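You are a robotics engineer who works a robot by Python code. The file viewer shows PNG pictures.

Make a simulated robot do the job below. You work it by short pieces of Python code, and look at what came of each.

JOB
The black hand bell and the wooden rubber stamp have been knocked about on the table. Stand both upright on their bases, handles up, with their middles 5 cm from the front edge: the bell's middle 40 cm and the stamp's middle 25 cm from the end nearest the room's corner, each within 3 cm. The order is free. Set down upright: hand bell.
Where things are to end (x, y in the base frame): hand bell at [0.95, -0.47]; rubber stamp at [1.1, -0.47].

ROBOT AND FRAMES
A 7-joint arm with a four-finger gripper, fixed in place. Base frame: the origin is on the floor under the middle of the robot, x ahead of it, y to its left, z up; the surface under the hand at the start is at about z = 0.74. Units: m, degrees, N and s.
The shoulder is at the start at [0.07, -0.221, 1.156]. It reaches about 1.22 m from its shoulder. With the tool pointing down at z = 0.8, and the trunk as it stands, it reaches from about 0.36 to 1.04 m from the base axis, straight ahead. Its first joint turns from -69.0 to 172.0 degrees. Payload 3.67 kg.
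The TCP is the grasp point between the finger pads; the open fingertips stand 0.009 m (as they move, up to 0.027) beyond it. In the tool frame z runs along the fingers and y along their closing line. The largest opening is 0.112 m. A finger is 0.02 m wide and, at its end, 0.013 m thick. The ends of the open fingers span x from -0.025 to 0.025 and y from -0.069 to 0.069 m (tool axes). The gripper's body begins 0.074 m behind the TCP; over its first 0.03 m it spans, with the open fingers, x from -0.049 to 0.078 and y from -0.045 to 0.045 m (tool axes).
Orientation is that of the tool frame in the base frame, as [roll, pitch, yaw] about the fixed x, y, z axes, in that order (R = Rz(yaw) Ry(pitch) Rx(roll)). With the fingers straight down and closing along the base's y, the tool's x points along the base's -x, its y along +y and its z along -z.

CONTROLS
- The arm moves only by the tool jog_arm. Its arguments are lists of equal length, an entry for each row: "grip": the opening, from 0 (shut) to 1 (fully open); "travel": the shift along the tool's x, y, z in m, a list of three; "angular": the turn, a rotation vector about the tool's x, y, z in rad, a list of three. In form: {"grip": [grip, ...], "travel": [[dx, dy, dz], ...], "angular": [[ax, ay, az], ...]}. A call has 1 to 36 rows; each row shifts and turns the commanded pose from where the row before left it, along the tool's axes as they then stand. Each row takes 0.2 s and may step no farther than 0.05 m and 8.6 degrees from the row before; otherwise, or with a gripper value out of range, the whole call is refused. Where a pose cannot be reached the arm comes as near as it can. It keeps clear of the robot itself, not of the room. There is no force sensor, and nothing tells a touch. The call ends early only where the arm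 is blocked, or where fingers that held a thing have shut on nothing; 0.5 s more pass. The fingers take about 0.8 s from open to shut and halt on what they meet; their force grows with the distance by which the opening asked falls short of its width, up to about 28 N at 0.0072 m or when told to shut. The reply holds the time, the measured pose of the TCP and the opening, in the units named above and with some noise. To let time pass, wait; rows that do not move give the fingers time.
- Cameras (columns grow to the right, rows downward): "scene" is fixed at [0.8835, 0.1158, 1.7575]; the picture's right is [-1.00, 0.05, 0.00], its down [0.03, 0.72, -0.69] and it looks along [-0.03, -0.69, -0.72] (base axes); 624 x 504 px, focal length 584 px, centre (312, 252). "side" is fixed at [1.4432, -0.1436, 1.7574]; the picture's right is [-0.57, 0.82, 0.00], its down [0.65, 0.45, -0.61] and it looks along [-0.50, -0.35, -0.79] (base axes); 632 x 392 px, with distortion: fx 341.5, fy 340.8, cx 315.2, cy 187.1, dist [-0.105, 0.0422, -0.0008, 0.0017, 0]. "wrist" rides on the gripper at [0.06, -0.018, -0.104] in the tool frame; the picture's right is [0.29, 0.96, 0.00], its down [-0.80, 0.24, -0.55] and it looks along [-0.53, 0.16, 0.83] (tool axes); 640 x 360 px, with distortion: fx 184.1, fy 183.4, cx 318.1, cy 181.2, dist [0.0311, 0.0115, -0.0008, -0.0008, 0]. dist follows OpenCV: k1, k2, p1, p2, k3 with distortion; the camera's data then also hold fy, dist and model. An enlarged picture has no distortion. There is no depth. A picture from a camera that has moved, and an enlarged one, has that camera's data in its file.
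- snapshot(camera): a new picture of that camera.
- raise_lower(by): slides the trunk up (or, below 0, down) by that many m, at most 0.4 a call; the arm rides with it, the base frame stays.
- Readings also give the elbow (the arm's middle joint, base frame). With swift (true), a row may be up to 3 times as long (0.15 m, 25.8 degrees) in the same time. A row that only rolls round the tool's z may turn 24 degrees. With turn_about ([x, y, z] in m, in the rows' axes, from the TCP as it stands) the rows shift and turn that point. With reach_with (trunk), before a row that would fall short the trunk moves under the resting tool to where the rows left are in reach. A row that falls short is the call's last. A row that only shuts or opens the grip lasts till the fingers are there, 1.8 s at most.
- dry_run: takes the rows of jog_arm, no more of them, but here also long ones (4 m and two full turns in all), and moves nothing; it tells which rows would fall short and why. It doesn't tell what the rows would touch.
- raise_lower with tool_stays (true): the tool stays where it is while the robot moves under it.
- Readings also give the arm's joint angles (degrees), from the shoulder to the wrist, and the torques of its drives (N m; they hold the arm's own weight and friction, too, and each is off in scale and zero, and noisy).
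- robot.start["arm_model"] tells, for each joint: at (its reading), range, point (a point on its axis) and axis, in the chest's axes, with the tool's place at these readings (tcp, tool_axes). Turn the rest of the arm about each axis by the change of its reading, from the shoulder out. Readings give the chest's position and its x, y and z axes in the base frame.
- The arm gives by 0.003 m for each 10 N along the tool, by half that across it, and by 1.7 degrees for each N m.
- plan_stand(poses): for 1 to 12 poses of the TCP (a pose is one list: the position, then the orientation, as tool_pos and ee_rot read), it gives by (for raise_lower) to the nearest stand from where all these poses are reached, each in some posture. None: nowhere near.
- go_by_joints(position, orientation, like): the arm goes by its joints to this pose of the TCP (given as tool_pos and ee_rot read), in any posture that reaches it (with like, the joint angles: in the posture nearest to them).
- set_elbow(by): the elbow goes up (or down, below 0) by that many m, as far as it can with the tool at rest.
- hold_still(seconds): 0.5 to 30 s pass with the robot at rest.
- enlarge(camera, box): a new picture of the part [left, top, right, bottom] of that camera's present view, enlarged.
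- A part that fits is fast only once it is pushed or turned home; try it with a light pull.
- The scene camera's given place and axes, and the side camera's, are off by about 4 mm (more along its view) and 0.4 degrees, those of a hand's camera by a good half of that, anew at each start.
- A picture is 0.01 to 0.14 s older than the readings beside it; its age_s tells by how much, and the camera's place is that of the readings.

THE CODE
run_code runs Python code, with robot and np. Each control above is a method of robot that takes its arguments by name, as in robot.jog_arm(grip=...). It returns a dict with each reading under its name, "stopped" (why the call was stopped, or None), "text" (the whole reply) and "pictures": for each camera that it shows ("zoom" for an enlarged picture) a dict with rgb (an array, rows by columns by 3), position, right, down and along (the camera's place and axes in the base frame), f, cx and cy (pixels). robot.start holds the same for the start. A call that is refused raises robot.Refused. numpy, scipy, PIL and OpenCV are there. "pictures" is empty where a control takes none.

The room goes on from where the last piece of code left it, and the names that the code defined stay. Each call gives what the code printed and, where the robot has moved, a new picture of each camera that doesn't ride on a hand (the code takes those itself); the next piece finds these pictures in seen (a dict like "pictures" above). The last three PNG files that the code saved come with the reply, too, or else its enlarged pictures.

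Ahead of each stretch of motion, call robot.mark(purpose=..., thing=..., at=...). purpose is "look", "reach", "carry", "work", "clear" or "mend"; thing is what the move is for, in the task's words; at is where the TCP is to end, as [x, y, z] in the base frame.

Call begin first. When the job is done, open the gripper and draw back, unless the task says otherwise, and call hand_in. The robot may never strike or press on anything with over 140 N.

Request:
begin()

```text
The code runs in /workdir/runs/start0.
time: 0.0
tool_pos: [0.7333, -0.4861, 1.1987]
ee_rot: [180.0, 0.1, 179.9]
width: 0.1117
joint angles: [156.0, 13.9, -15.1, 89.5, -6.8, -63.8, -16.5]
joint torques: [31.09, -17.24, -0.18, -17.48, -0.05, 0.15, 0.22]
elbow: [0.3089, -0.3531, 1.6024]
trunk travel left (down, up): [-0.604, 0.236]
chest position: [0.0005, -0.0007, 1.155]
chest axes: [[1.0, 0.0, -0.0002], [0.0, 1.0, 0.0004], [0.0002, -0.0004, 1.0]]
at 0 s; pictures: scene, side
```

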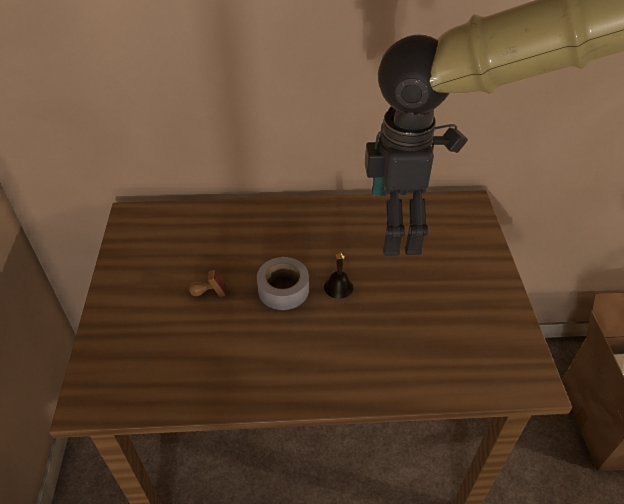

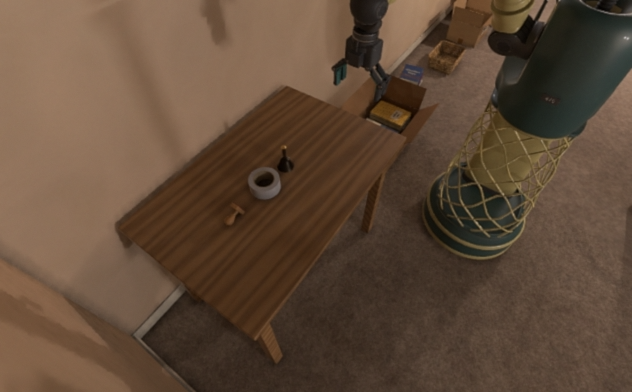

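```python
import cv2, PIL.Image as I
print(robot.start.keys())
print(robot.start['arm_model'])
S=robot.start['pictures']
for k,v in S.items(): print(k,{a:b for a,b in v.items() if a!='rgb'})
z1=robot.enlarge(camera='scene',box=[300,235,380,310])
z2=robot.enlarge(camera='scene',box=[170,250,250,315])
z3=robot.enlarge(camera='side',box=[210,135,310,235])
print(z1['text'])
for z in (z1,z2,z3): print({a:(b if a!='rgb' else b.shape) for a,b in z['pictures']['zoom'].items()})
```

```text
dict_keys(['stopped', 'text', 'time', 'tool_pos', 'ee_rot', 'width', 'joint angles', 'joint torques', 'elbow', 'trunk travel left (down, up)', 'chest position', 'chest axes', 'pictures', 'arm_model'])
{'at': [156.02, 13.89, -15.07, 89.5, -6.78, -63.78, -16.48], 'range': [[-66.0, 170.0], [-23.0, 147.0], [-147.0, 147.0], [2.0, 144.0], [-164.0, 164.0], [-115.0, 115.0], [-172.0, 172.0]], 'point': [[0.0698, -0.1356, 0.0002], [0.0698, -0.221, 0.0002], [0.1313, -0.2583, 0.1386], [0.3062, -0.3548, 0.4451], [0.4525, -0.4026, 0.4098], [0.7334, -0.4857, 0.2657], [0.7334, -0.4857, 0.2107]], 'axis': [[0.0, -1.0, 0.0004], [0.9137, -0.0002, -0.4063], [0.3944, -0.2397, 0.8871], [0.3317, 0.9374, 0.1058], [0.8603, -0.2546, -0.4416], [-0.2837, -0.9589, 0.0002], [0.0002, -0.0003, -1.0]], 'slides': [False, False, False, False, False, False, False], 'tcp': [0.7334, -0.4858, 0.0442], 'tool_axes': [[-1.0, 0.0001, -0.0002], [0.0001, 1.0, -0.0003], [0.0002, -0.0003, -1.0]]}
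scene {'position': array([0.8835, 0.1158, 1.7575]), 'right': array([-0.9989,  0.0458,  0.    ]), 'down': array([ 0.0331,  0.7208, -0.6923]), 'along': array([-0.0317, -0.6916, -0.7216]), 'f': 583.7, 'cx': 312.0, 'cy': 252.0, 'age_s': 0.106}
wrist {'position': array([ 0.6733, -0.5056,  1.3018]), 'right': array([-0.2887,  0.9574,  0.0011]), 'down': array([0.7966, 0.2396, 0.555 ]), 'along': array([ 0.531 ,  0.1612, -0.8319]), 'f': 184.1, 'cx': 318.1, 'cy': 181.2, 'fy': 183.4, 'dist': array([ 0.0311,  0.0115, -0.0008, -0.0008,  0.    ]), 'model': 'radial', 'age_s': 0.023}
side {'position': array([ 1.4432, -0.1436,  1.7574]), 'right': array([-0.5688,  0.8225,  0.    ]), 'down': array([ 0.6521,  0.451 , -0.6094]), 'along': array([-0.5012, -0.3466, -0.7929]), 'f': 341.5, 'cx': 315.2, 'cy': 187.1, 'fy': 340.8, 'dist': array([-0.105 ,  0.0422, -0.0008,  0.0017,  0.    ]), 'model': 'radial', 'age_s': 0.112}
6.72 times; it has an f, cx and cy of its own
{'position': array([0.8835, 0.1158, 1.7575]), 'right': array([-0.9989,  0.0458,  0.    ]), 'down': array([ 0.0331,  0.7208, -0.6923]), 'along': array([-0.0317, -0.6916, -0.7216]), 'f': 3922.1, 'cx': 123.8, 'cy': 114.2, 'age_s': 0.106, 'rgb': (504, 624, 3)}
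{'position': array([0.8835, 0.1158, 1.7575]), 'right': array([-0.9989,  0.0458,  0.    ]), 'down': array([ 0.0331,  0.7208, -0.6923]), 'along': array([-0.0317, -0.6916, -0.7216]), 'f': 4525.5, 'cx': 1102.9, 'cy': 15.5, 'age_s': 0.106, 'rgb': (504, 624, 3)}
{'position': array([ 1.4432, -0.1436,  1.7574]), 'right': array([-0.5688,  0.8225,  0.    ]), 'down': array([ 0.6521,  0.451 , -0.6094]), 'along': array([-0.5012, -0.3466, -0.7929]), 'f': 1310.0, 'cx': 530.5, 'cy': 202.7, 'age_s': 0.112, 'rgb': (389, 632, 3)}
at 0 s; pictures: 002_zoom.png, 003_zoom.png, 004_zoom.png
```

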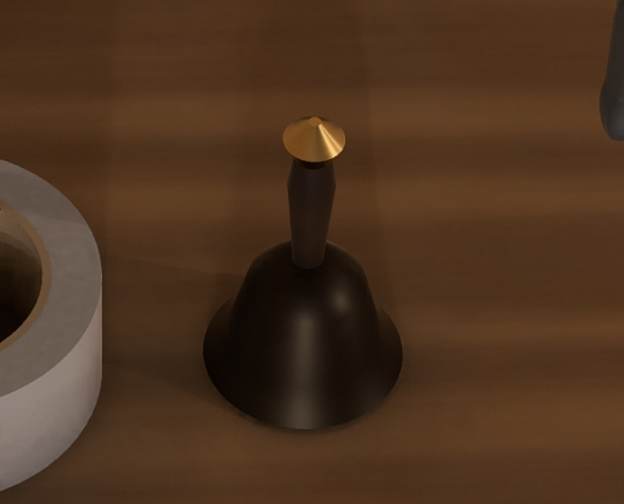

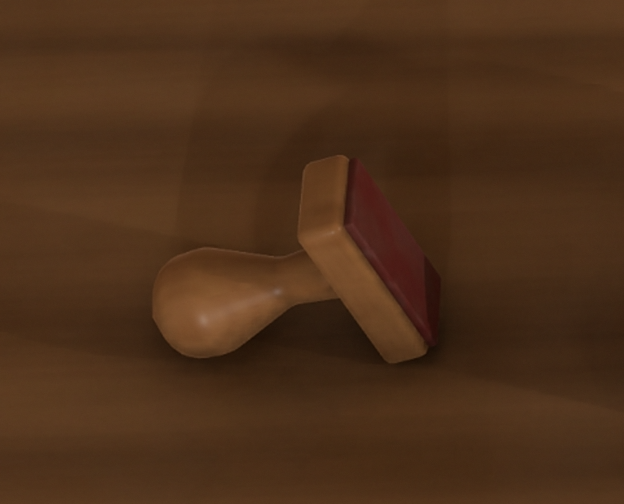

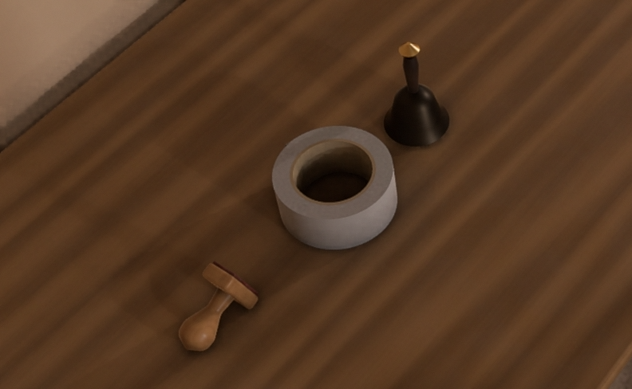

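```python
Zb1=z1['pictures']['zoom']; Zs1=z2['pictures']['zoom']
Zb2=robot.enlarge(camera='side',box=[265,140,305,180])['pictures']['zoom']
Zs2=robot.enlarge(camera='side',box=[214,194,254,234])['pictures']['zoom']
I.fromarray(Zb2['rgb']).save('a.png');I.fromarray(Zs2['rgb']).save('b.png');I.fromarray(S['wrist']['rgb']).save('c.png')
def ray(c,u,v):
    x=(u-c['cx'])/c['f']; y=(v-c['cy'])/c.get('fy',c['f'])
    if 'dist' in c and c['dist'] is not None:
        K=np.array([[c['f'],0,c['cx']],[0,c['fy'],c['cy']],[0,0,1]])
        x,y=cv2.undistortPoints(np.array([[[u,v]]],float),K,np.array(c['dist']))[0,0]
    d=np.array(c['along'])+x*np.array(c['right'])+y*np.array(c['down'])
    return np.array(c['position']),d/np.linalg.norm(d)
def onz(c,u,v,z):
    p,d=ray(c,u,v); return p+d*(z-p[2])/d[2]
def tri(*obs):
    A=np.zeros((3,3));b=np.zeros(3);rs=[ray(*o) for o in obs]
    for p,d in rs:
        M=np.eye(3)-np.outer(d,d);A+=M;b+=M@p
    X=np.linalg.solve(A,b)
    return X,[float(np.linalg.norm(np.cross(X-p,d))) for p,d in rs]
def proj(c,P):
    P=np.atleast_2d(P)-c['position']
    q=np.stack([P@c['right'],P@c['down'],P@c['along']],1)
    K=np.array([[c['f'],0,c['cx']],[0,c.get('fy',c['f']),c['cy']],[0,0,1]])
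    return cv2.projectPoints(q,np.zeros(3),np.zeros(3),K,np.array(c.get('dist',np.zeros(5)),float))[0][:,0]
np.set_printoptions(precision=4,suppress=True)
for a,b in [((51,431),(255,336)),((570,407),(407,138)),((488,192),(286,86)),((113,203),(117,224))]:
    print(tri((S['scene'],*a),(S['side'],*b)), onz(S['scene'],*a,.74), onz(S['side'],*b,.74))
for z in (Zb2,Zs2): print({a:(b if a!='rgb' else b.shape) for a,b in z.items()})
```

```text
(array([ 1.3434, -0.4195,  0.7453]), [0.0030259312605827736, 0.0030259312605826596]) [ 1.3467 -0.4192  0.74  ] [ 1.3416 -0.4238  0.74  ]
(array([ 0.3677, -0.4164,  0.7492]), [0.0021579537671529126, 0.002157953767152906]) [ 0.3616 -0.4236  0.74  ] [ 0.3599 -0.4169  0.74  ]
(array([ 0.3499, -1.0772,  0.726 ]), [0.00039162989626331346, 0.0003916298962637487]) [ 0.3574 -1.0604  0.74  ] [ 0.3644 -1.065   0.74  ]
(array([ 1.3467, -1.0563,  0.7536]), [0.007224839944407386, 0.007224839944407387]) [ 1.3529 -1.0616  0.74  ] [ 1.3428 -1.0782  0.74  ]
{'position': array([ 1.4432, -0.1436,  1.7574]), 'right': array([-0.5688,  0.8225,  0.    ]), 'down': array([ 0.6521,  0.451 , -0.6094]), 'along': array([-0.5012, -0.3466, -0.7929]), 'f': 3300.0, 'cx': 609.1, 'cy': 457.9, 'age_s': 0.112, 'rgb': (389, 632, 3)}
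{'position': array([ 1.4432, -0.1436,  1.7574]), 'right': array([-0.5688,  0.8225,  0.    ]), 'down': array([ 0.6521,  0.451 , -0.6094]), 'along': array([-0.5012, -0.3466, -0.7929]), 'f': 3270.5, 'cx': 1101.3, 'cy': -66.3, 'age_s': 0.112, 'rgb': (389, 632, 3)}
at 0 s; pictures: a.png, b.png, c.png
```

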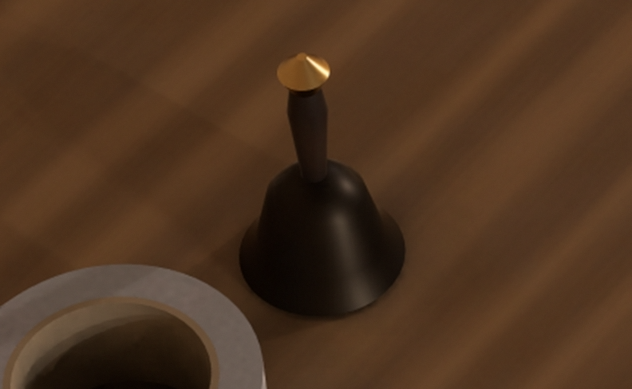

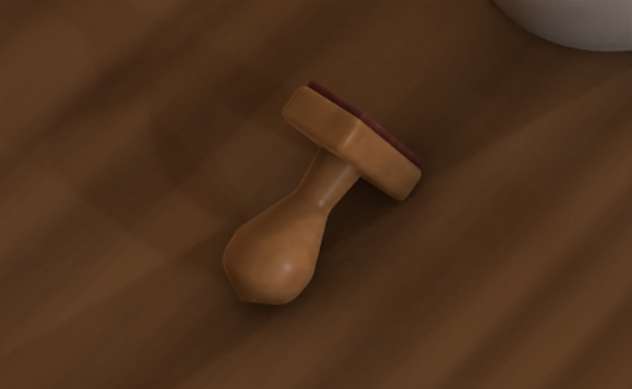

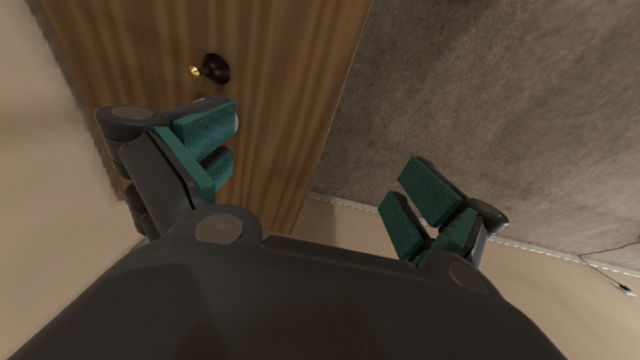

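```python
print('bell tip',tri((Zb1,315,120),(Zb2,302,55)))
print('bell cap ctr',tri((Zb1,314,139),(Zb2,303.5,72)))
print('bell base ctr',tri((Zb1,303,352),(Zb2,322,252)))
print('bell neck',tri((Zb1,309,258),(Zb2,314,173)))
print('bell wide',tri((Zb1,312,184),(Zb2,308,110)))
print('knob',tri((Zs1,205,303),(Zs2,268,258)))
print('neck',tri((Zs1,284,282),(Zs2,312,203)))
def up(z,box,k,name):
    im=I.fromarray(z['rgb']).crop(box); im=im.resize((im.width*k,im.height*k),I.BICUBIC)
    a=np.array(im).astype(float); a=255*np.clip(a/a.max(),0,1)**0.7
    I.fromarray(a.astype('uint8')).save(name)
up(Zs1,(130,130,470,390),3,'a.png');up(Zs2,(190,60,450,330),3,'b.png')
```

```text
bell tip (array([ 0.7833, -0.7411,  0.8586]), [0.0005796702688709066, 0.0005796702688706907])
bell cap ctr (array([ 0.7834, -0.7413,  0.8495]), [0.0004638652473396015, 0.0004638652473397071])
bell base ctr (array([ 0.7833, -0.7414,  0.745 ]), [0.0006976538324809024, 0.0006976538324810713])
bell neck (array([ 0.783 , -0.7417,  0.7921]), [0.0004895532835669075, 0.0004895532835669194])
bell wide (array([ 0.7833, -0.7411,  0.8287]), [0.00048675374307407106, 0.00048675374307432476])
knob (array([ 1.103 , -0.7401,  0.7593]), [0.001606109235611403, 0.0016061092356113025])
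neck (array([ 1.0794, -0.7391,  0.7674]), [0.0008858397022763872, 0.0008858397022765202])
at 0 s; pictures: a.png, b.png
```

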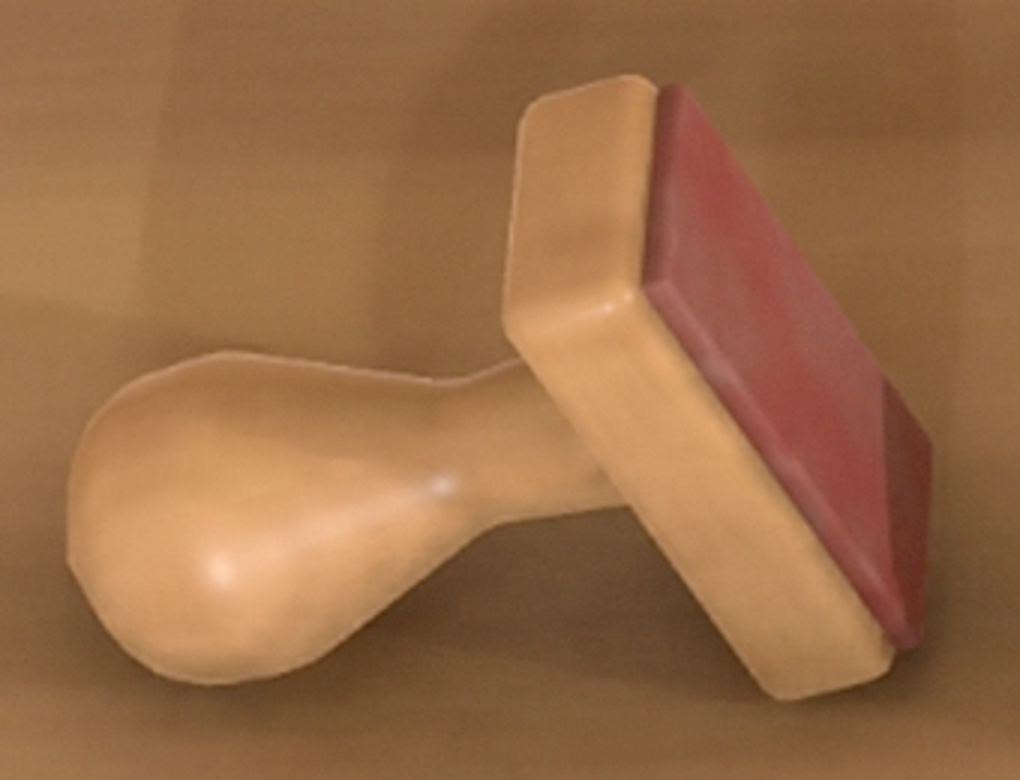

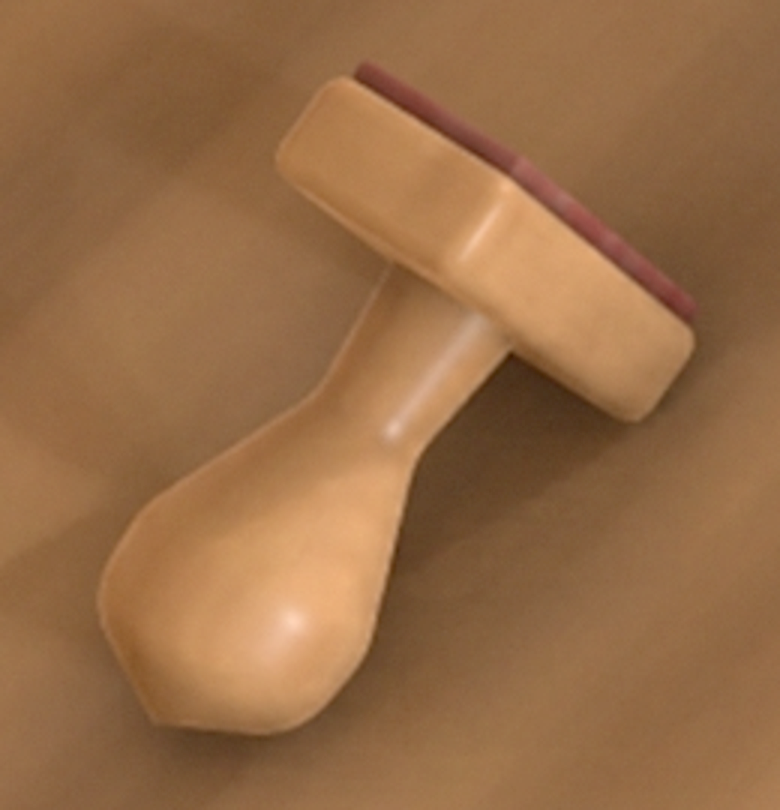

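```python
A=lambda u,v:(Zs1,130+u/3,130+v/3)
B=lambda u,v:(Zs2,190+u/3,60+v/3)
tf=tri(A(681,85),B(367,61)); tn=tri(A(667,282),B(521,158)); bn=tri(A(917,643),B(698,305)); tip=tri(A(67,555),B(157,724))
kn=tri(A(228,518),B(240,600))
for t in (tf,tn,bn,tip,kn): print(t)
w=tn[0]-tf[0]; l=bn[0]-tn[0]; c=(tf[0]+bn[0])/2
print(w,np.linalg.norm(w),l,np.linalg.norm(l),c)
n=np.cross(l,w);n/=np.linalg.norm(n);print('normal',n)
a=tip[0]-c;print(a,np.linalg.norm(a),a/np.linalg.norm(a))
print('knob dia',332/3/Zs1['f']*np.dot(kn[0]-Zs1['position'],Zs1['along']), 'neck',140/3/Zs1['f']*np.dot(kn[0]-Zs1['position'],Zs1['along']))
print('wood',tri(A(507,330),B(447,280)),tri(A(635,295),B(510,180)),tri(A(780,698),B(635,421)))
db=lambda P:np.dot(P-Zb1['position'],Zb1['along'])/Zb1['f']
print('bell base',199*db(np.array([.783,-.741,.745])),'cap',62*db(np.array([.783,-.741,.85])),'handle',48*db(np.array([.783,-.741,.83])),33*db(np.array([.783,-.741,.79])))
Z3=z3['pictures']['zoom']
print('tape',tri((S['scene'],283,274),(Z3,333,171)))
print('bell by wrist',proj(S['wrist'],np.array([[.7833,-.7411,.852],[.7833,-.7411,.745]])))
zw=robot.enlarge(camera='wrist',box=[170,40,260,100])['pictures']['zoom']
print(proj(zw,np.array([[.7833,-.7411,.8586],[.7833,-.7411,.8495],[.7833,-.7411,.745]])))
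g1=robot.enlarge(camera='scene',box=[340,110,480,265])['pictures']['zoom']
g2=robot.enlarge(camera='side',box=[310,20,410,120])['pictures']['zoom']
```

```text
(array([ 1.055 , -0.752 ,  0.8049]), [0.0008977048152710584, 0.0008977048152709122])
(array([ 1.0547, -0.728 ,  0.8042]), [0.0009404732415109753, 0.0009404732415109036])
(array([ 1.037 , -0.7276,  0.7512]), [0.0010628083438272103, 0.0010628083438269668])
(array([ 1.1191, -0.7392,  0.7542]), [0.000519540756968781, 0.0005195407569687434])
(array([ 1.1028, -0.7396,  0.7592]), [0.001041722195805742, 0.0010417221958057702])
[-0.0003  0.0241 -0.0007] 0.024101166132459727 [-0.0177  0.0003 -0.053 ] 0.05586962465336004 [ 1.046  -0.7398  0.778 ]
normal [ 0.9487  0.002  -0.3163]
[ 0.0731  0.0006 -0.0239] 0.07690534983522701 [ 0.9506  0.0078 -0.3102]
knob dia 0.03191286825649239 neck 0.01345723360213534
wood (array([ 1.0702, -0.7268,  0.7991]), [0.0006195106759391979, 0.0006195106759393492]) (array([ 1.0576, -0.7271,  0.8037]), [0.0010585453161597177, 0.0010585453161597613]) (array([ 1.051 , -0.7271,  0.7438]), [0.000762517530303543, 0.0007625175303031677])
bell base 0.06729746239769512 cap 0.01976931879860279 handle 0.015481902817368245 0.010886665839728716
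tape (array([ 0.9087, -0.741 ,  0.7946]), [0.0014566648178600508, 0.001456664817859937])
bell by wrist [[194.0495  76.4402]
 [217.3901  73.103 ]]
[[186.0544 220.0339]
 [200.1118 217.583 ]
 [329.9981 194.9377]]
at 0 s; pictures: 007_zoom.png, 008_zoom.png, 009_zoom.png
```

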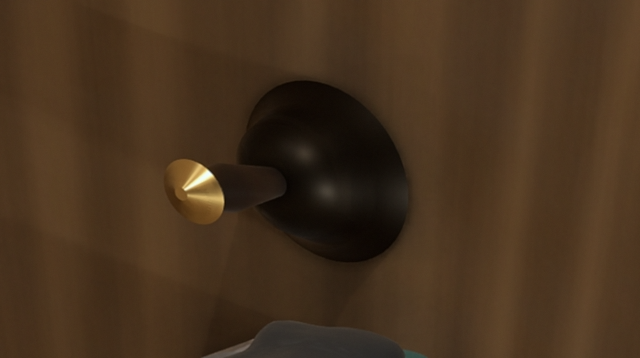

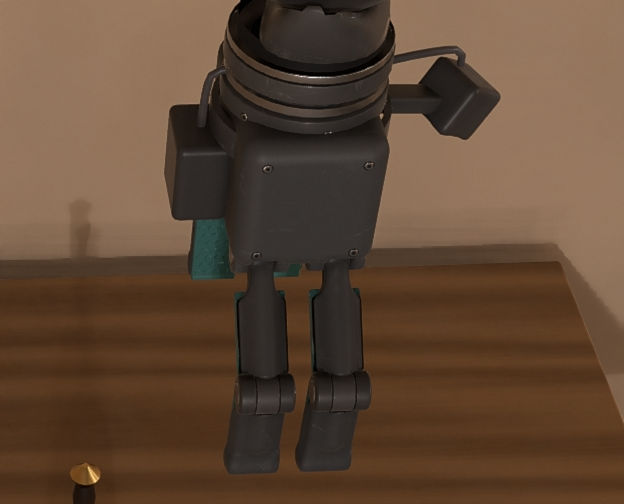

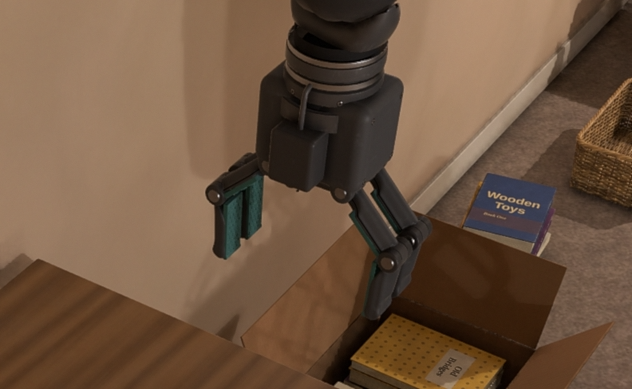

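```python
from scipy.spatial.transform import Rotation as Ro, Slerp
from scipy.optimize import least_squares
def Rt(th,psi=0):
    # th: pitch of the fingers below +x (90 = straight down), psi: heading
    t=np.radians(th)
    R=np.array([[-np.sin(t),0,np.cos(t)],[0,1,0],[-np.cos(t),0,-np.sin(t)]])
    return Ro.from_euler('z',psi,degrees=True).as_matrix()@R
def eul(R): return list(map(float,Ro.from_matrix(R).as_euler('xyz',degrees=True)))
def pose(p,R): return list(map(float,p))+eul(R)
for th in (35,40,45,50,55,60,90):
    print(th,robot.plan_stand(poses=[pose([1.05,-.74,.79],Rt(th))])['text'])
for th in (108,130):
    print('knob',th,robot.plan_stand(poses=[pose([1.10,-.74,.78],Rt(th))])['text'])
for Q,psi in (([.8,-.55],0),([.75,-.55],0),([.85,-.55],0),([.95,-.55],-90),([.9,-.55],-70),([.95,-.56],70),([.9,-.56],50)):
    print(Q,psi,robot.plan_stand(poses=[pose([1.05,-.74,.79],Rt(45)),pose(Q+[.79],Rt(45,psi)),pose(Q+[.785],Rt(138,psi)),pose([1.09,-.47,.82],Rt(30,0))])['text'])
def ony(c,u,v,y):
    p,d=ray(c,u,v); return p+d*(y-p[1])/d[1]
p0=np.array(robot.start['tool_pos']);R0=Ro.from_euler('xyz',robot.start['ee_rot'],degrees=True).as_matrix()
for uv in [(445,55),(500,95),(467,140),(425,110)]: print('cam box',R0.T@(ony(g1,*uv,-.505)-p0))
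for uv in [(224,470),(278,470),(297,469),(351,468)]: print('tips',R0.T@(ony(g1,*uv,-.4861+.069)-p0))
w1=robot.enlarge(camera='wrist',box=[360,140,520,280])['pictures']['zoom']
w2=robot.enlarge(camera='wrist',box=[90,80,270,220])['pictures']['zoom']
Zt1=robot.enlarge(camera='scene',box=[245,250,325,315])['pictures']['zoom']
```

```text
35 by: None
40 by: None
45 by: None
50 by: None
55 by: None
60 by: None
90 by: None
knob 108 by: None
knob 130 by: None
[0.8, -0.55] 0 by: None
[0.75, -0.55] 0 by: None
[0.85, -0.55] 0 by: None
[0.95, -0.55] -90 by: None
[0.9, -0.55] -70 by: None
[0.95, -0.56] 70 by: None
[0.9, -0.56] 50 by: None
cam box [ 0.0551 -0.019  -0.1328]
cam box [ 0.0807 -0.019  -0.1132]
cam box [ 0.0714 -0.019  -0.0914]
cam box [ 0.0515 -0.019  -0.1068]
tips [-0.0307  0.0691  0.0067]
tips [-0.0082  0.069   0.0078]
tips [-0.0004  0.069   0.0075]
tips [0.0221 0.069  0.008 ]
at 0 s; pictures: scene, side, 026_zoom.png, 027_zoom.png, 028_zoom.png
```

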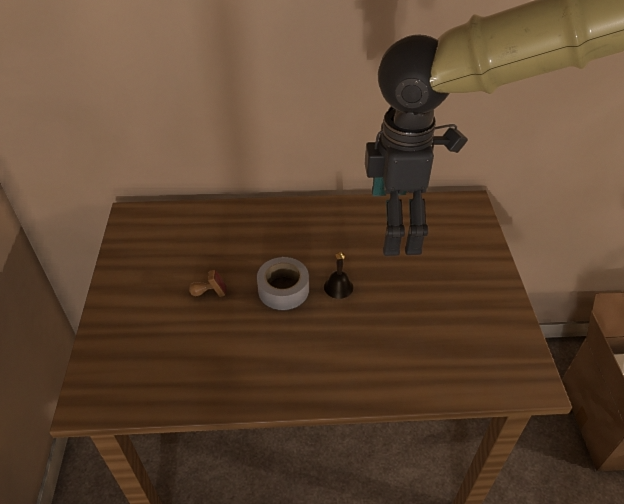

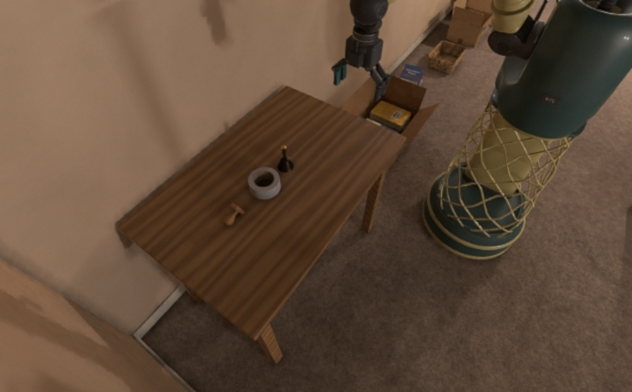

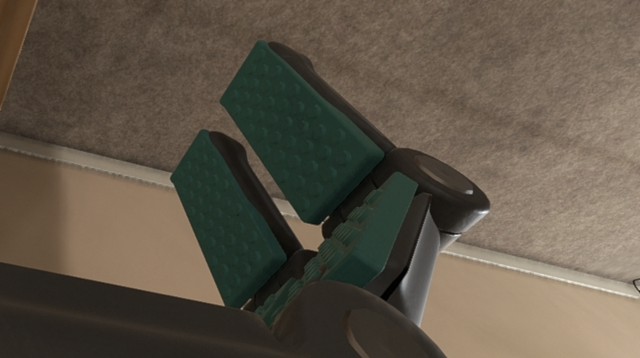

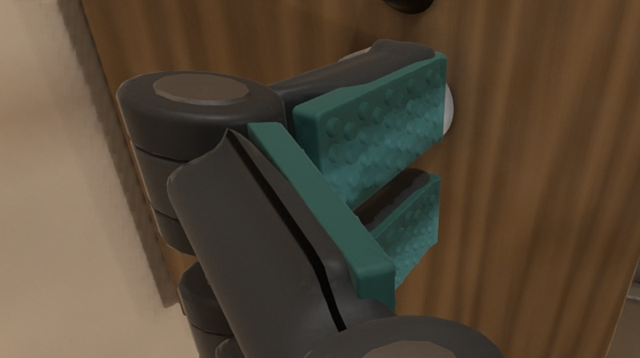

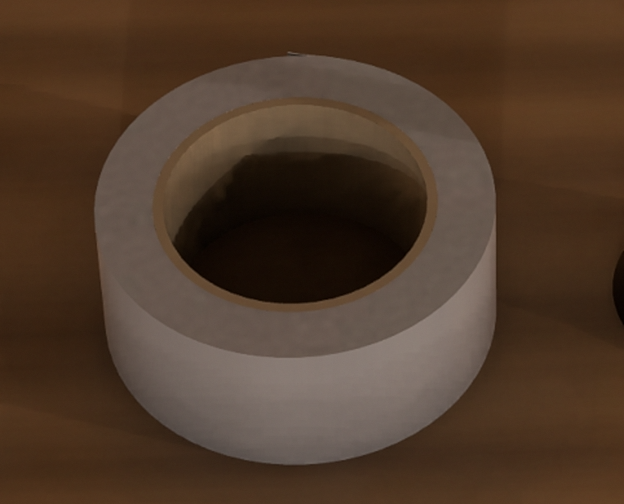

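```python
AM=robot.start['arm_model']; q_at=np.array(AM['at']); PT=np.array(AM['point']); AX=np.array(AM['axis']); AX/=np.linalg.norm(AX,axis=1)[:,None]; RG=np.array(AM['range'])
def fk(q,ch=1.155):
    R=np.eye(3);t=np.zeros(3);pts=[]
    for i in range(7):
        pts.append(R@PT[i]+t)
        Ri=Ro.from_rotvec(AX[i]*np.radians(q[i]-q_at[i])).as_matrix()
        t=t+R@(PT[i]-Ri@PT[i]);R=R@Ri
    o=np.array([0,0,ch])
    return R@np.array(AM['tcp'])+t+o,R@np.array(AM['tool_axes']).T,np.array(pts)+o
for e in (2,10,15,20,25,30,40,50):
    q=q_at.copy();q[3]=e;P=fk(q)[2];print(e,np.linalg.norm(P[5]-P[1]))
for th in (20,30,45,60,90):
    for x in np.arange(1.10,.8,-.01):
        r=robot.plan_stand(poses=[pose([x,-.74,.79],Rt(th))])
        if r['by'] is not None:
            wr=np.array([x,-.74,.79])-.2215*Rt(th)[:,2]
            print(th,round(x,3),r['text'],np.linalg.norm(wr-[.07,-.221,1.155+r['by']]));break
def rows_between(poses):
    T=[];A=[]
    for (p,R),(p2,R2) in zip(poses[:-1],poses[1:]):
        T.append(list(map(float,R.T@(np.array(p2)-p))));A.append(list(map(float,Ro.from_matrix(R.T@R2).as_rotvec())))
    return T,A
for th in (35,45):
    T,An=rows_between([(p0,R0),(np.array([1.04,-.74,.79]),Rt(th))])
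    print(robot.dry_run(grip=[1],travel=T,angular=An)['text'])
```

```text
2 1.0012014682720214
10 1.0026452555815681
15 1.0010704337241116
20 0.9975930403025799
25 0.9922197264955815
30 0.9849607706725222
40 0.9648450650786166
50 0.9373998323598252
20 1.07 by: -0.2 0.9509807866699794
30 1.05 by: -0.2 0.9452642388247976
45 1.02 by: -0.2 0.9480909191458438
60 0.97 by: -0.1 0.9474340070541726
90 0.86 by: -0.1 0.9462310764290083
every row is in reach
every row is in reach
at 0 s; pictures: scene, side
```

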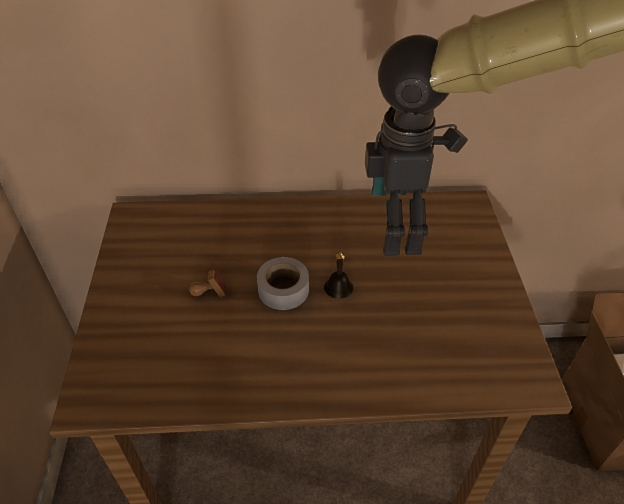

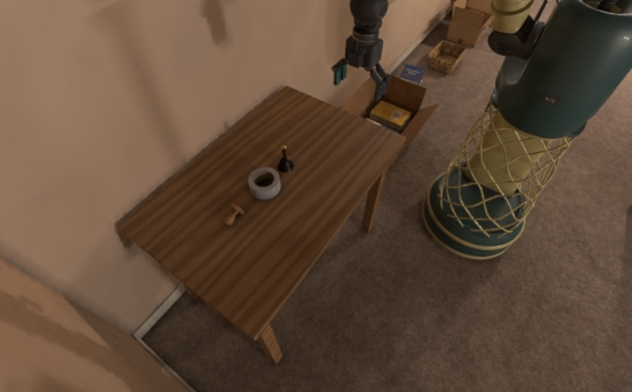

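```python
def dry(poses,start=None):
    T,An=rows_between([start or (p0,R0)]+[(np.array(p,float),R) for p,R in poses])
    try: return robot.dry_run(grip=[1]*len(T),travel=T,angular=An)['text']
    except robot.Refused as e: return 'REF '+str(e)
for th in (48,50,53,56,60):
    print(th,dry([([1.04,-.74,.79],Rt(th))]))
print('knob',dry([([1.095,-.74,.78],Rt(100))]))
for Q,psi in (([.8,-.55],0),([.75,-.55],0),([.7,-.55],0),([.65,-.55],0),([.95,-.55],-90),([.9,-.55],-70),([.85,-.55],-60),([.95,-.56],70),([.9,-.56],50),([.85,-.56],35)):
    h=np.array([np.cos(np.radians(psi)),np.sin(np.radians(psi)),0]);Qp=np.array(Q+[.79])
    print(Q,psi,dry([([1.04,-.74,.79],Rt(45)),([1.02,-.72,.85],Rt(45)),(Qp,Rt(45,psi)),(Qp+[0,0,.07]+.03*h,Rt(90,psi)),(Qp+.065*h-[0,0,.003],Rt(138,psi)),([1.09,-.47,.82],Rt(30,0))]))
```

```text
48 every row is in reach
50 every row is in reach
53 every row is in reach
56 would fall short: row 1 (row 1: the arm is stretched; short by 0.009 m and 1.0 degrees; the last pose is in reach with the trunk moved by -0.05 m; with reach_with the robot looks for a place from which the rows are in reach)
60 would fall short: row 1 (row 1: the arm is stretched; short by 0.023 m and 1.0 degrees; the last pose is in reach with the trunk moved by -0.15 m; with reach_with the robot looks for a place from which the rows are in reach)
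knob would fall short: row 1 (row 1: the arm is stretched; short by 0.236 m and 4.0 degrees; no clear posture reaches the last pose from here; with reach_with the robot looks for a place from which the rows are in reach)
[0.8, -0.55] 0 would fall short: row 5, 6 (row 5: the arm is stretched; short by 0.014 m and 8.0 degrees; another posture of the arm reaches the last pose; with reach_with the robot looks for a place from which the rows are in reach)
[0.75, -0.55] 0 every row is in reach
[0.7, -0.55] 0 every row is in reach
[0.65, -0.55] 0 every row is in reach
[0.95, -0.55] -90 would fall short: row 5, 6 (row 5: the arm is stretched; short by 0.041 m and 24.0 degrees; another posture of the arm reaches the last pose; with reach_with the robot looks for a place from which the rows are in reach)
[0.9, -0.55] -70 would fall short: row 5, 6 (row 5: the arm is stretched; short by 0.039 m and 23.0 degrees; another posture of the arm reaches the last pose; with reach_with the robot looks for a place from which the rows are in reach)
[0.85, -0.55] -60 would fall short: row 5, 6 (row 5: the arm is stretched; short by 0.025 m and 15.0 degrees; another posture of the arm reaches the last pose; with reach_with the robot looks for a place from which the rows are in reach)
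[0.95, -0.56] 70 every row is in reach
[0.9, -0.56] 50 would fall short: row 5, 6 (row 5: the arm is stretched; short by 0.007 m and 4.0 degrees; another posture of the arm reaches the last pose; with reach_with the robot looks for a place from which the rows are in reach)
[0.85, -0.56] 35 would fall short: row 5 (row 5: the arm is stretched; short by 0.006 m and 3.0 degrees; another posture of the arm reaches the last pose; with reach_with the robot looks for a place from which the rows are in reach)
at 0 s; pictures: scene, side
```

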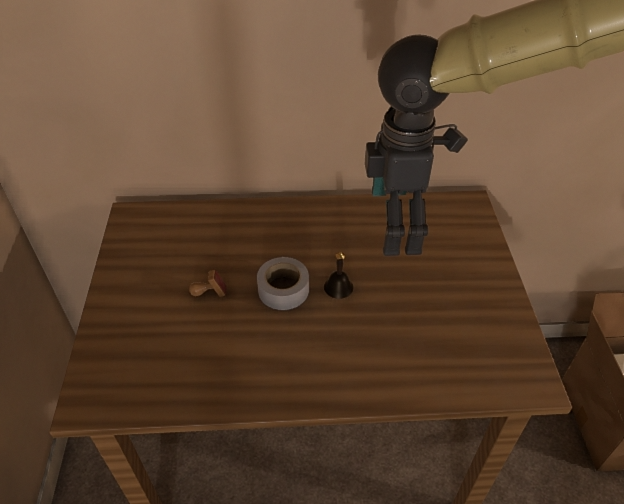

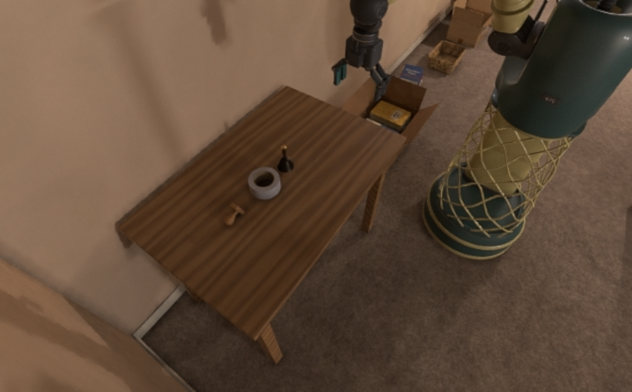

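```python
from scipy.special import comb
cmd=[p0.copy(),Rt(90)]; cur=np.array([*p0,90,0,1.0]); last=robot.start
def bez(ctrl,n=400):
    C=np.array(ctrl,float);k=len(C)-1;t=np.linspace(0,1,n)[:,None]
    return sum(comb(k,i)*t**i*(1-t)**(k-i)*C[i] for i in range(k+1))
def timed(D,v=.042,wv=7.5,ramp=2.5):
    # D: dense path of [x,y,z,th,psi,grip]; eased rows
    d=np.diff(D,axis=0)
    c=np.maximum(np.linalg.norm(d[:,:3],axis=1)/v,np.linalg.norm(d[:,3:5],axis=1)/wv)+1e-9
    s=np.r_[0,np.cumsum(c)]
    for n in range(1,200):
        i=np.arange(n)+.5; sp=np.minimum(1,np.minimum(i,n-i)/ramp)
        if sp.sum()>=s[-1]: break
    u=np.cumsum(sp)/sp.sum()*s[-1]
    return np.stack([np.interp(u,s,D[:,j]) for j in range(6)],1)
def mk(W):
    T,An=rows_between([tuple(cmd)]+[(w[:3],Rt(w[3],w[4])) for w in W])
    return dict(grip=[float(np.clip(w[5],0,1)) for w in W],travel=T,angular=An)
def meas(r): return np.array(r['tool_pos']),Ro.from_euler('xyz',r['ee_rot'],degrees=True).as_matrix()
def run(W,check=True):
    global cur,last
    a=mk(W)
    if check:
        t=robot.dry_run(**a)['text']
        if 'every row is in reach' not in t: print('DRY',t); return None
    r=robot.jog_arm(**a); last=r
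    cur=np.array(W[-1]); cmd[:]=[cur[:3].copy(),Rt(cur[3],cur[4])]
    p,R=meas(r)
    print(len(W),'rows; stopped',r['stopped'],'pos',p,'err mm',(p-cmd[0])*1e3,'rot err',np.degrees(Ro.from_matrix(R@cmd[1].T).as_rotvec()),'w',r['width'],'\n q',r['joint angles'],'tq',r['joint torques'],'chest',r['chest position'],'elbow',r['elbow'])
    return r
def toolplane(c,u,v,p,R,ax,val):
    o,d=ray(c,u,v);o=R.T@(o-p);d=R.T@d;return o+d*(val-o[ax])/d[ax]
for uv in [(262,41),(220,102),(203,130),(170,177)]: print(toolplane(w1,*uv,p0,R0,1,.056))
for uv in [(446,56),(444,134),(440,178),(438,240)]: print(toolplane(w2,*uv,p0,R0,1,-.056))
G=np.array([1.042,-.74,.79]);d=Rt(48)[:,2]
pre=G-.085*d
W=timed(bez([cur,[*(pre-.10*d),52,0,.65],[*pre,48,0,.58]]))
robot.mark(purpose='reach',thing='rubber stamp',at=list(map(float,G)))
r=run(W)
print(r['pictures'].keys())
V1=robot.snapshot(camera='wrist'); c=V1['pictures']['wrist']; I.fromarray(c['rgb']).save('a.png')
uv=proj(c,np.array([1.045,-.74,.775]))[0];print(uv)
V1z=robot.enlarge(camera='wrist',box=[int(uv[0]-80),int(uv[1]-45),int(uv[0]+80),int(uv[1]+45)])['pictures']['zoom'];I.fromarray(V1z['rgb']).save('b.png')
P1=meas(r)
```

```text
[0.0269 0.056  0.0072]
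[0.0066 0.056  0.0082]
[-0.0033  0.056   0.0078]
[-0.0235  0.056   0.009 ]
[ 0.028  -0.056   0.0035]
[ 0.01  -0.056  0.005]
[-0.0011 -0.056   0.0039]
[-0.0203 -0.056   0.005 ]
15 rows; stopped None pos [ 0.9847 -0.7375  0.8535] err mm [-0.4239  2.5     0.3327] rot err [-0.1486 -0.0003  0.0662] w 0.064 
 q [108.0, 45.3, 18.9, 51.1, -3.4, -22.3, -45.3] tq [42.11, -14.38, 6.09, -15.47, 0.23, 1.06, 0.25] chest [0.0007, -0.0012, 1.155] elbow [0.4384, -0.5828, 1.2369]
dict_keys([])
[318.7122 120.5243]
at 4 s; pictures: scene, side, a.png, b.png
```

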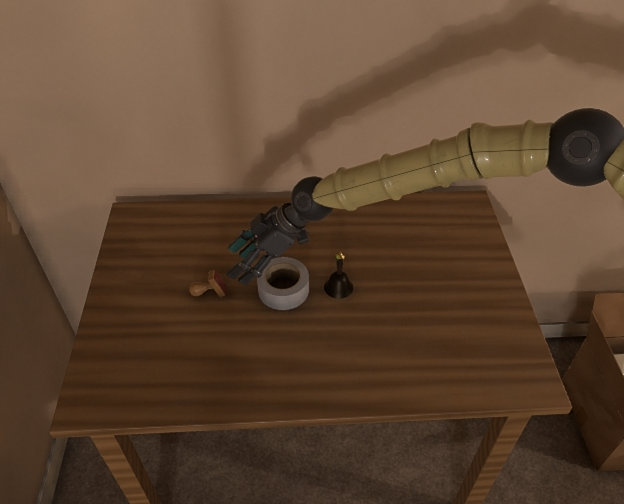

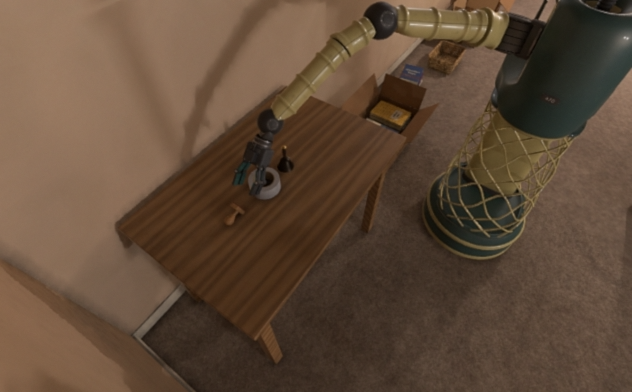

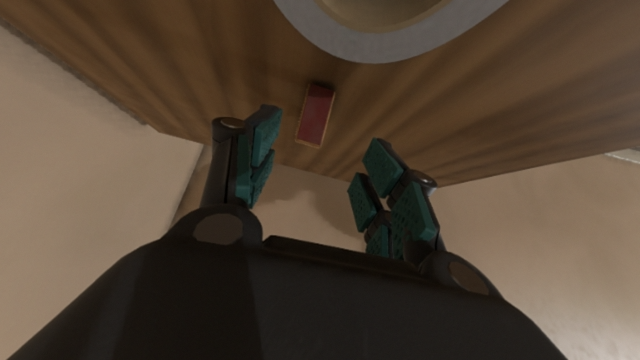

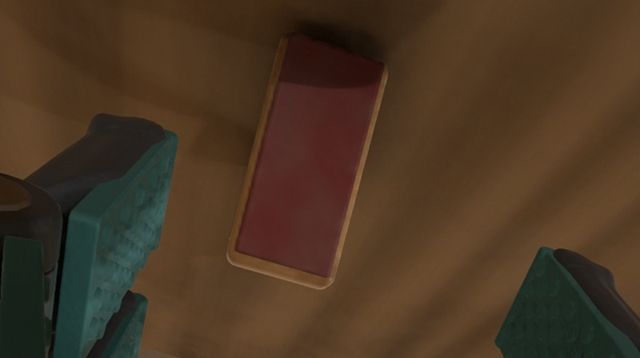

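```python
V1f=robot.enlarge(camera='wrist',box=[230,90,430,210])['pictures']['zoom']
V1s=robot.enlarge(camera='scene',box=[180,200,320,310])['pictures']['zoom']
V1d=robot.enlarge(camera='side',box=[215,130,300,230])['pictures']['zoom']
up(V1f,(0,0,640,358),2,'a.png');up(V1s,(150,60,450,400),3,'b.png');up(V1d,(170,40,420,280),4,'c.png')
```

```text
at 4 s; pictures: a.png, b.png, c.png
```

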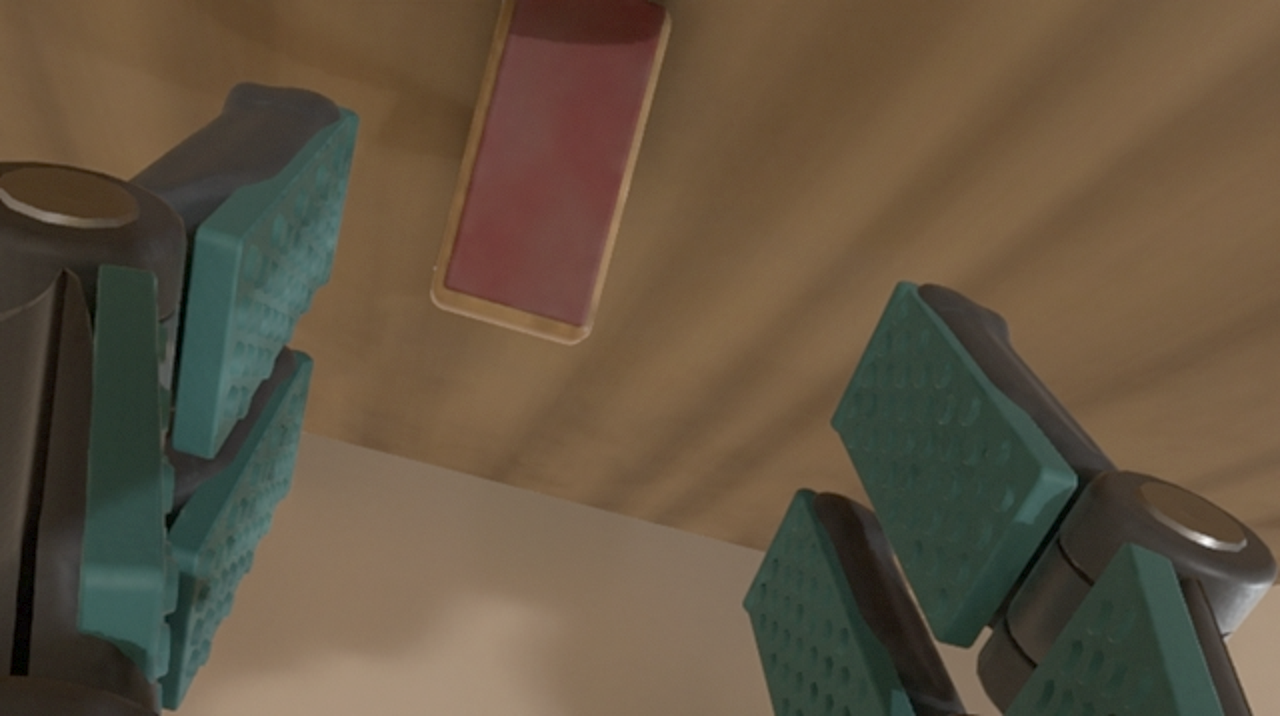

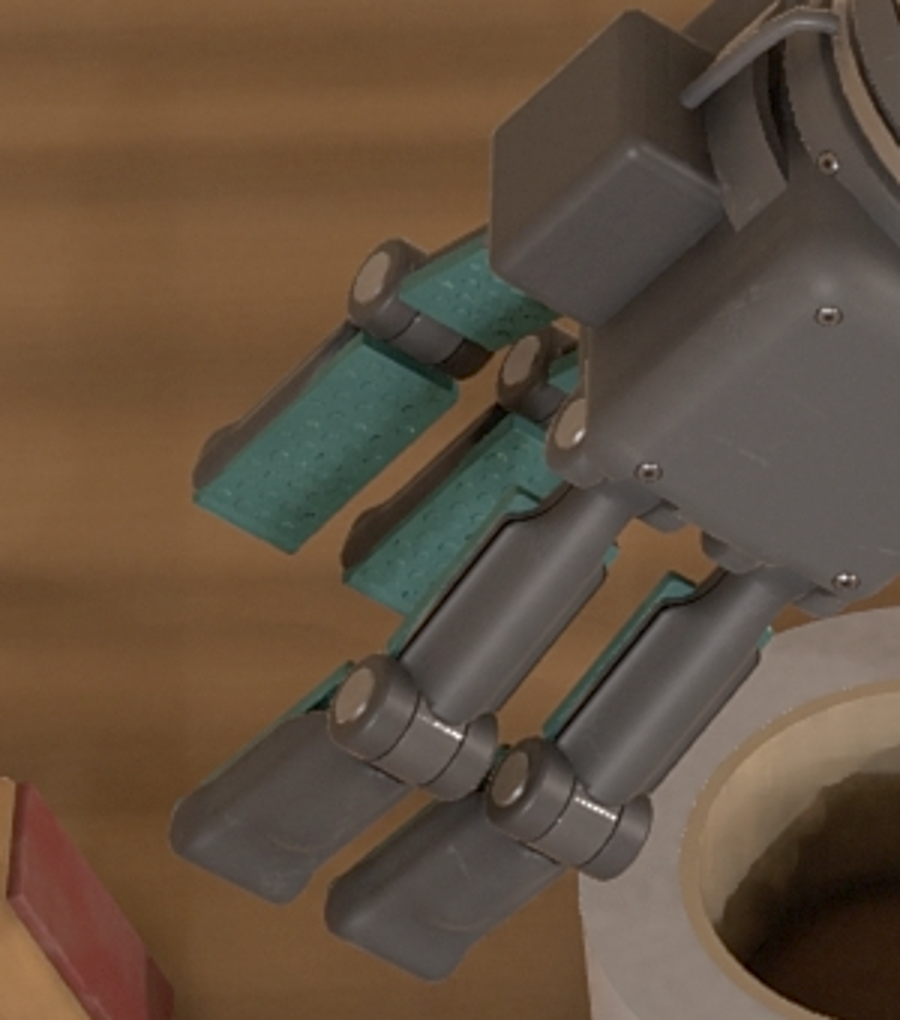

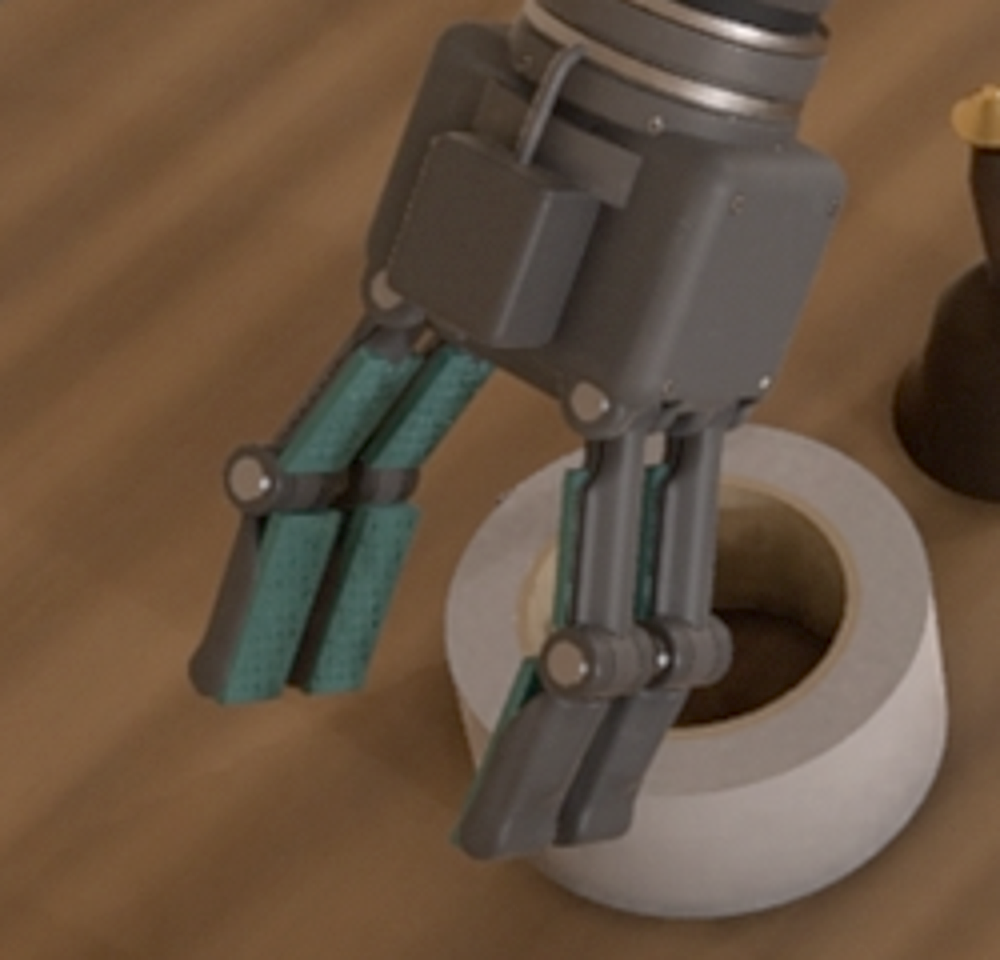

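```python
F=lambda u,v:(V1f,u/2,v/2); Sx=lambda u,v:(V1s,150+u/3,60+v/3); Dx=lambda u,v:(V1d,170+u/4,40+v/4)
P0=(p0,R0)
def kind(c):
    if np.allclose(c['position'],S['scene']['position']): return 0
    if np.allclose(c['position'],S['side']['position']): return 1
    return 2
def corr(c,X=None):
    X=CAL if X is None else X
    x=X[6*kind(c):6*kind(c)+6];M=np.stack([c['right'],c['down'],c['along']],1)
    M2=M@Ro.from_rotvec(x[3:]).as_matrix();e={k:v for k,v in c.items()}
    e.update(position=c['position']+M@x[:3],right=M2[:,0],down=M2[:,1],along=M2[:,2]);return e
pts={'btip':[(Zb1,315,120),(Zb2,302,55),(zw,180,192)],
'bcap':[(Zb1,314,139),(Zb2,303.5,72),(zw,194,191)],
'bbase':[(Zb1,303,352),(Zb2,322,252),(zw,326.5,171)],
'tf':[A(681,85),B(367,61),(V1z,237,248)],'tn':[A(667,282),B(521,158),(V1z,330,275)],
'bn':[A(917,643),B(698,305),(V1z,384,63)],'bf':[A(935,445),(V1z,291,32)],
'tip':[A(67,555),B(157,724)],'knob':[A(228,518),B(240,600)]}
names=list(pts)
# pad corners: (obs, pose, x, y, index of tip extension)
pads=[((w1,262,41),P0,.025,.056,0),((w1,220,102),P0,.005,.056,0),((w1,203,130),P0,-.005,.056,0),((w1,170,177),P0,-.025,.056,0),((w2,446,56),P0,.025,-.056,0),((w2,440,178),P0,-.005,-.056,0),
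(F(899,282),P1,.025,.032,1),(F(832,422),P1,.005,.032,1),(F(798,490),P1,-.005,.032,1),(F(743,603),P1,-.025,.032,1),(F(358,114),P1,.025,-.032,1),(F(313,357),P1,-.005,-.032,1),
(Sx(193,502),P1,-.025,-.032,1),(Sx(292,555),P1,-.005,-.032,1),(Sx(343,582),P1,.005,-.032,1),
(Dx(226,703),P1,-.025,-.032,1),(Dx(281,698),P1,-.005,-.032,1),(Dx(312,695),P1,.005,-.032,1),(Dx(364,690),P1,.025,-.032,1)]
def res(X):
    r=[]
    sg=np.r_[[.004,.004,.007,.007,.007,.007]*2,[.0024,.0024,.004,.004,.004,.004]]
    r+=list(X[:18]/sg)
    def e(o,P,s):
        p,d=ray(corr(o[0],X),o[1],o[2]);return list(np.cross(P-p,d)/s)
    for i,n in enumerate(names):
        for o in pts[n]: r+=e(o,X[20+3*i:23+3*i],.0006)
    for o,(p,R),x,y,k in pads: r+=e(o,p+R@np.array([x,y,X[18+k]]),.0005 if kind(o[0])==2 else .001)
    r.append((X[18]-.009)/.0005)
    return np.array(r)
X0=np.r_[np.zeros(18),.009,.022,np.concatenate([tri(*pts[n])[0] for n in names])]
sol=least_squares(res,X0,x_scale=.001);CAL=sol.x[:18]
print(CAL.reshape(3,6),sol.x[18:20],np.sqrt(np.mean(sol.fun**2)),np.abs(sol.fun).max())
PP={n:sol.x[20+3*i:23+3*i] for i,n in enumerate(names)}
for n in names: print(n,PP[n])
cc=(PP['tf']+PP['tn']+PP['bn']+PP['bf'])/4;a=PP['tip']-cc;print('face ctr',cc,'axis',a/np.linalg.norm(a),np.linalg.norm(a))
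ctri=lambda *obs:tri(*[(corr(o[0]),o[1],o[2]) for o in obs])
print('tape top ctr',ctri((Zt1,295,205),(Z3,333,171)), 402/Zt1['f']*np.dot(np.array([.9,-.74,.79])-Zt1['position'],Zt1['along']))
print('wood low',ctri(A(780,698),B(635,421)))
print('corners',ctri((S['scene'],51,431),(S['side'],255,336)),ctri((S['scene'],570,407),(S['side'],407,138)))
print('pad root',toolplane(corr(V1f),243/2,238/2,*P1,1,-.032), 'knuckle',toolplane(corr(V1f),68/2,196/2,*P1,0,.027),toolplane(corr(w2),200,88,*P0,0,.027),'pivot',toolplane(corr(S['wrist']),219,229,*P0,0,.027))
```

```text
[[ 0.0008  0.0001  0.0003  0.0004  0.0028  0.0033]
 [-0.0001 -0.     -0.002   0.0002  0.0008  0.0031]
 [ 0.0006  0.0006  0.0033 -0.0029 -0.0035 -0.0012]] [0.0089 0.0248] 0.30889577616813413 0.9774822511472991
btip [ 0.7788 -0.7437  0.8553]
bcap [ 0.779  -0.7436  0.8465]
bbase [ 0.7789 -0.7441  0.741 ]
tf [ 1.0516 -0.7567  0.8001]
tn [ 1.0515 -0.7317  0.8003]
bn [ 1.0337 -0.7318  0.7465]
bf [ 1.0335 -0.7569  0.7466]
tip [ 1.1162 -0.7439  0.7494]
knob [ 1.0999 -0.7441  0.7545]
face ctr [ 1.0426 -0.7443  0.7734] axis [ 0.9507  0.0049 -0.3099] 0.07745630406549452
tape top ctr (array([ 0.9045, -0.7436,  0.7871]), [0.0004441065030990401, 0.00044410650309900846]) 0.11454590309579053
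wood low (array([ 1.0478, -0.7313,  0.7392]), [0.00014101419714458726, 0.0001410141971444369])
corners (array([ 1.343 , -0.4228,  0.741 ]), [0.0015327878293882348, 0.001532787829388467]) (array([ 0.3641, -0.4152,  0.7469]), [0.0027622890104241848, 0.002762289010424274])
pad root [ 0.0294 -0.032  -0.0288] knuckle [ 0.027  -0.0448 -0.0242] [ 0.027  -0.0679 -0.0407] pivot [ 0.027  -0.0283 -0.0771]
at 4 s; pictures: none, as the robot has not moved
```

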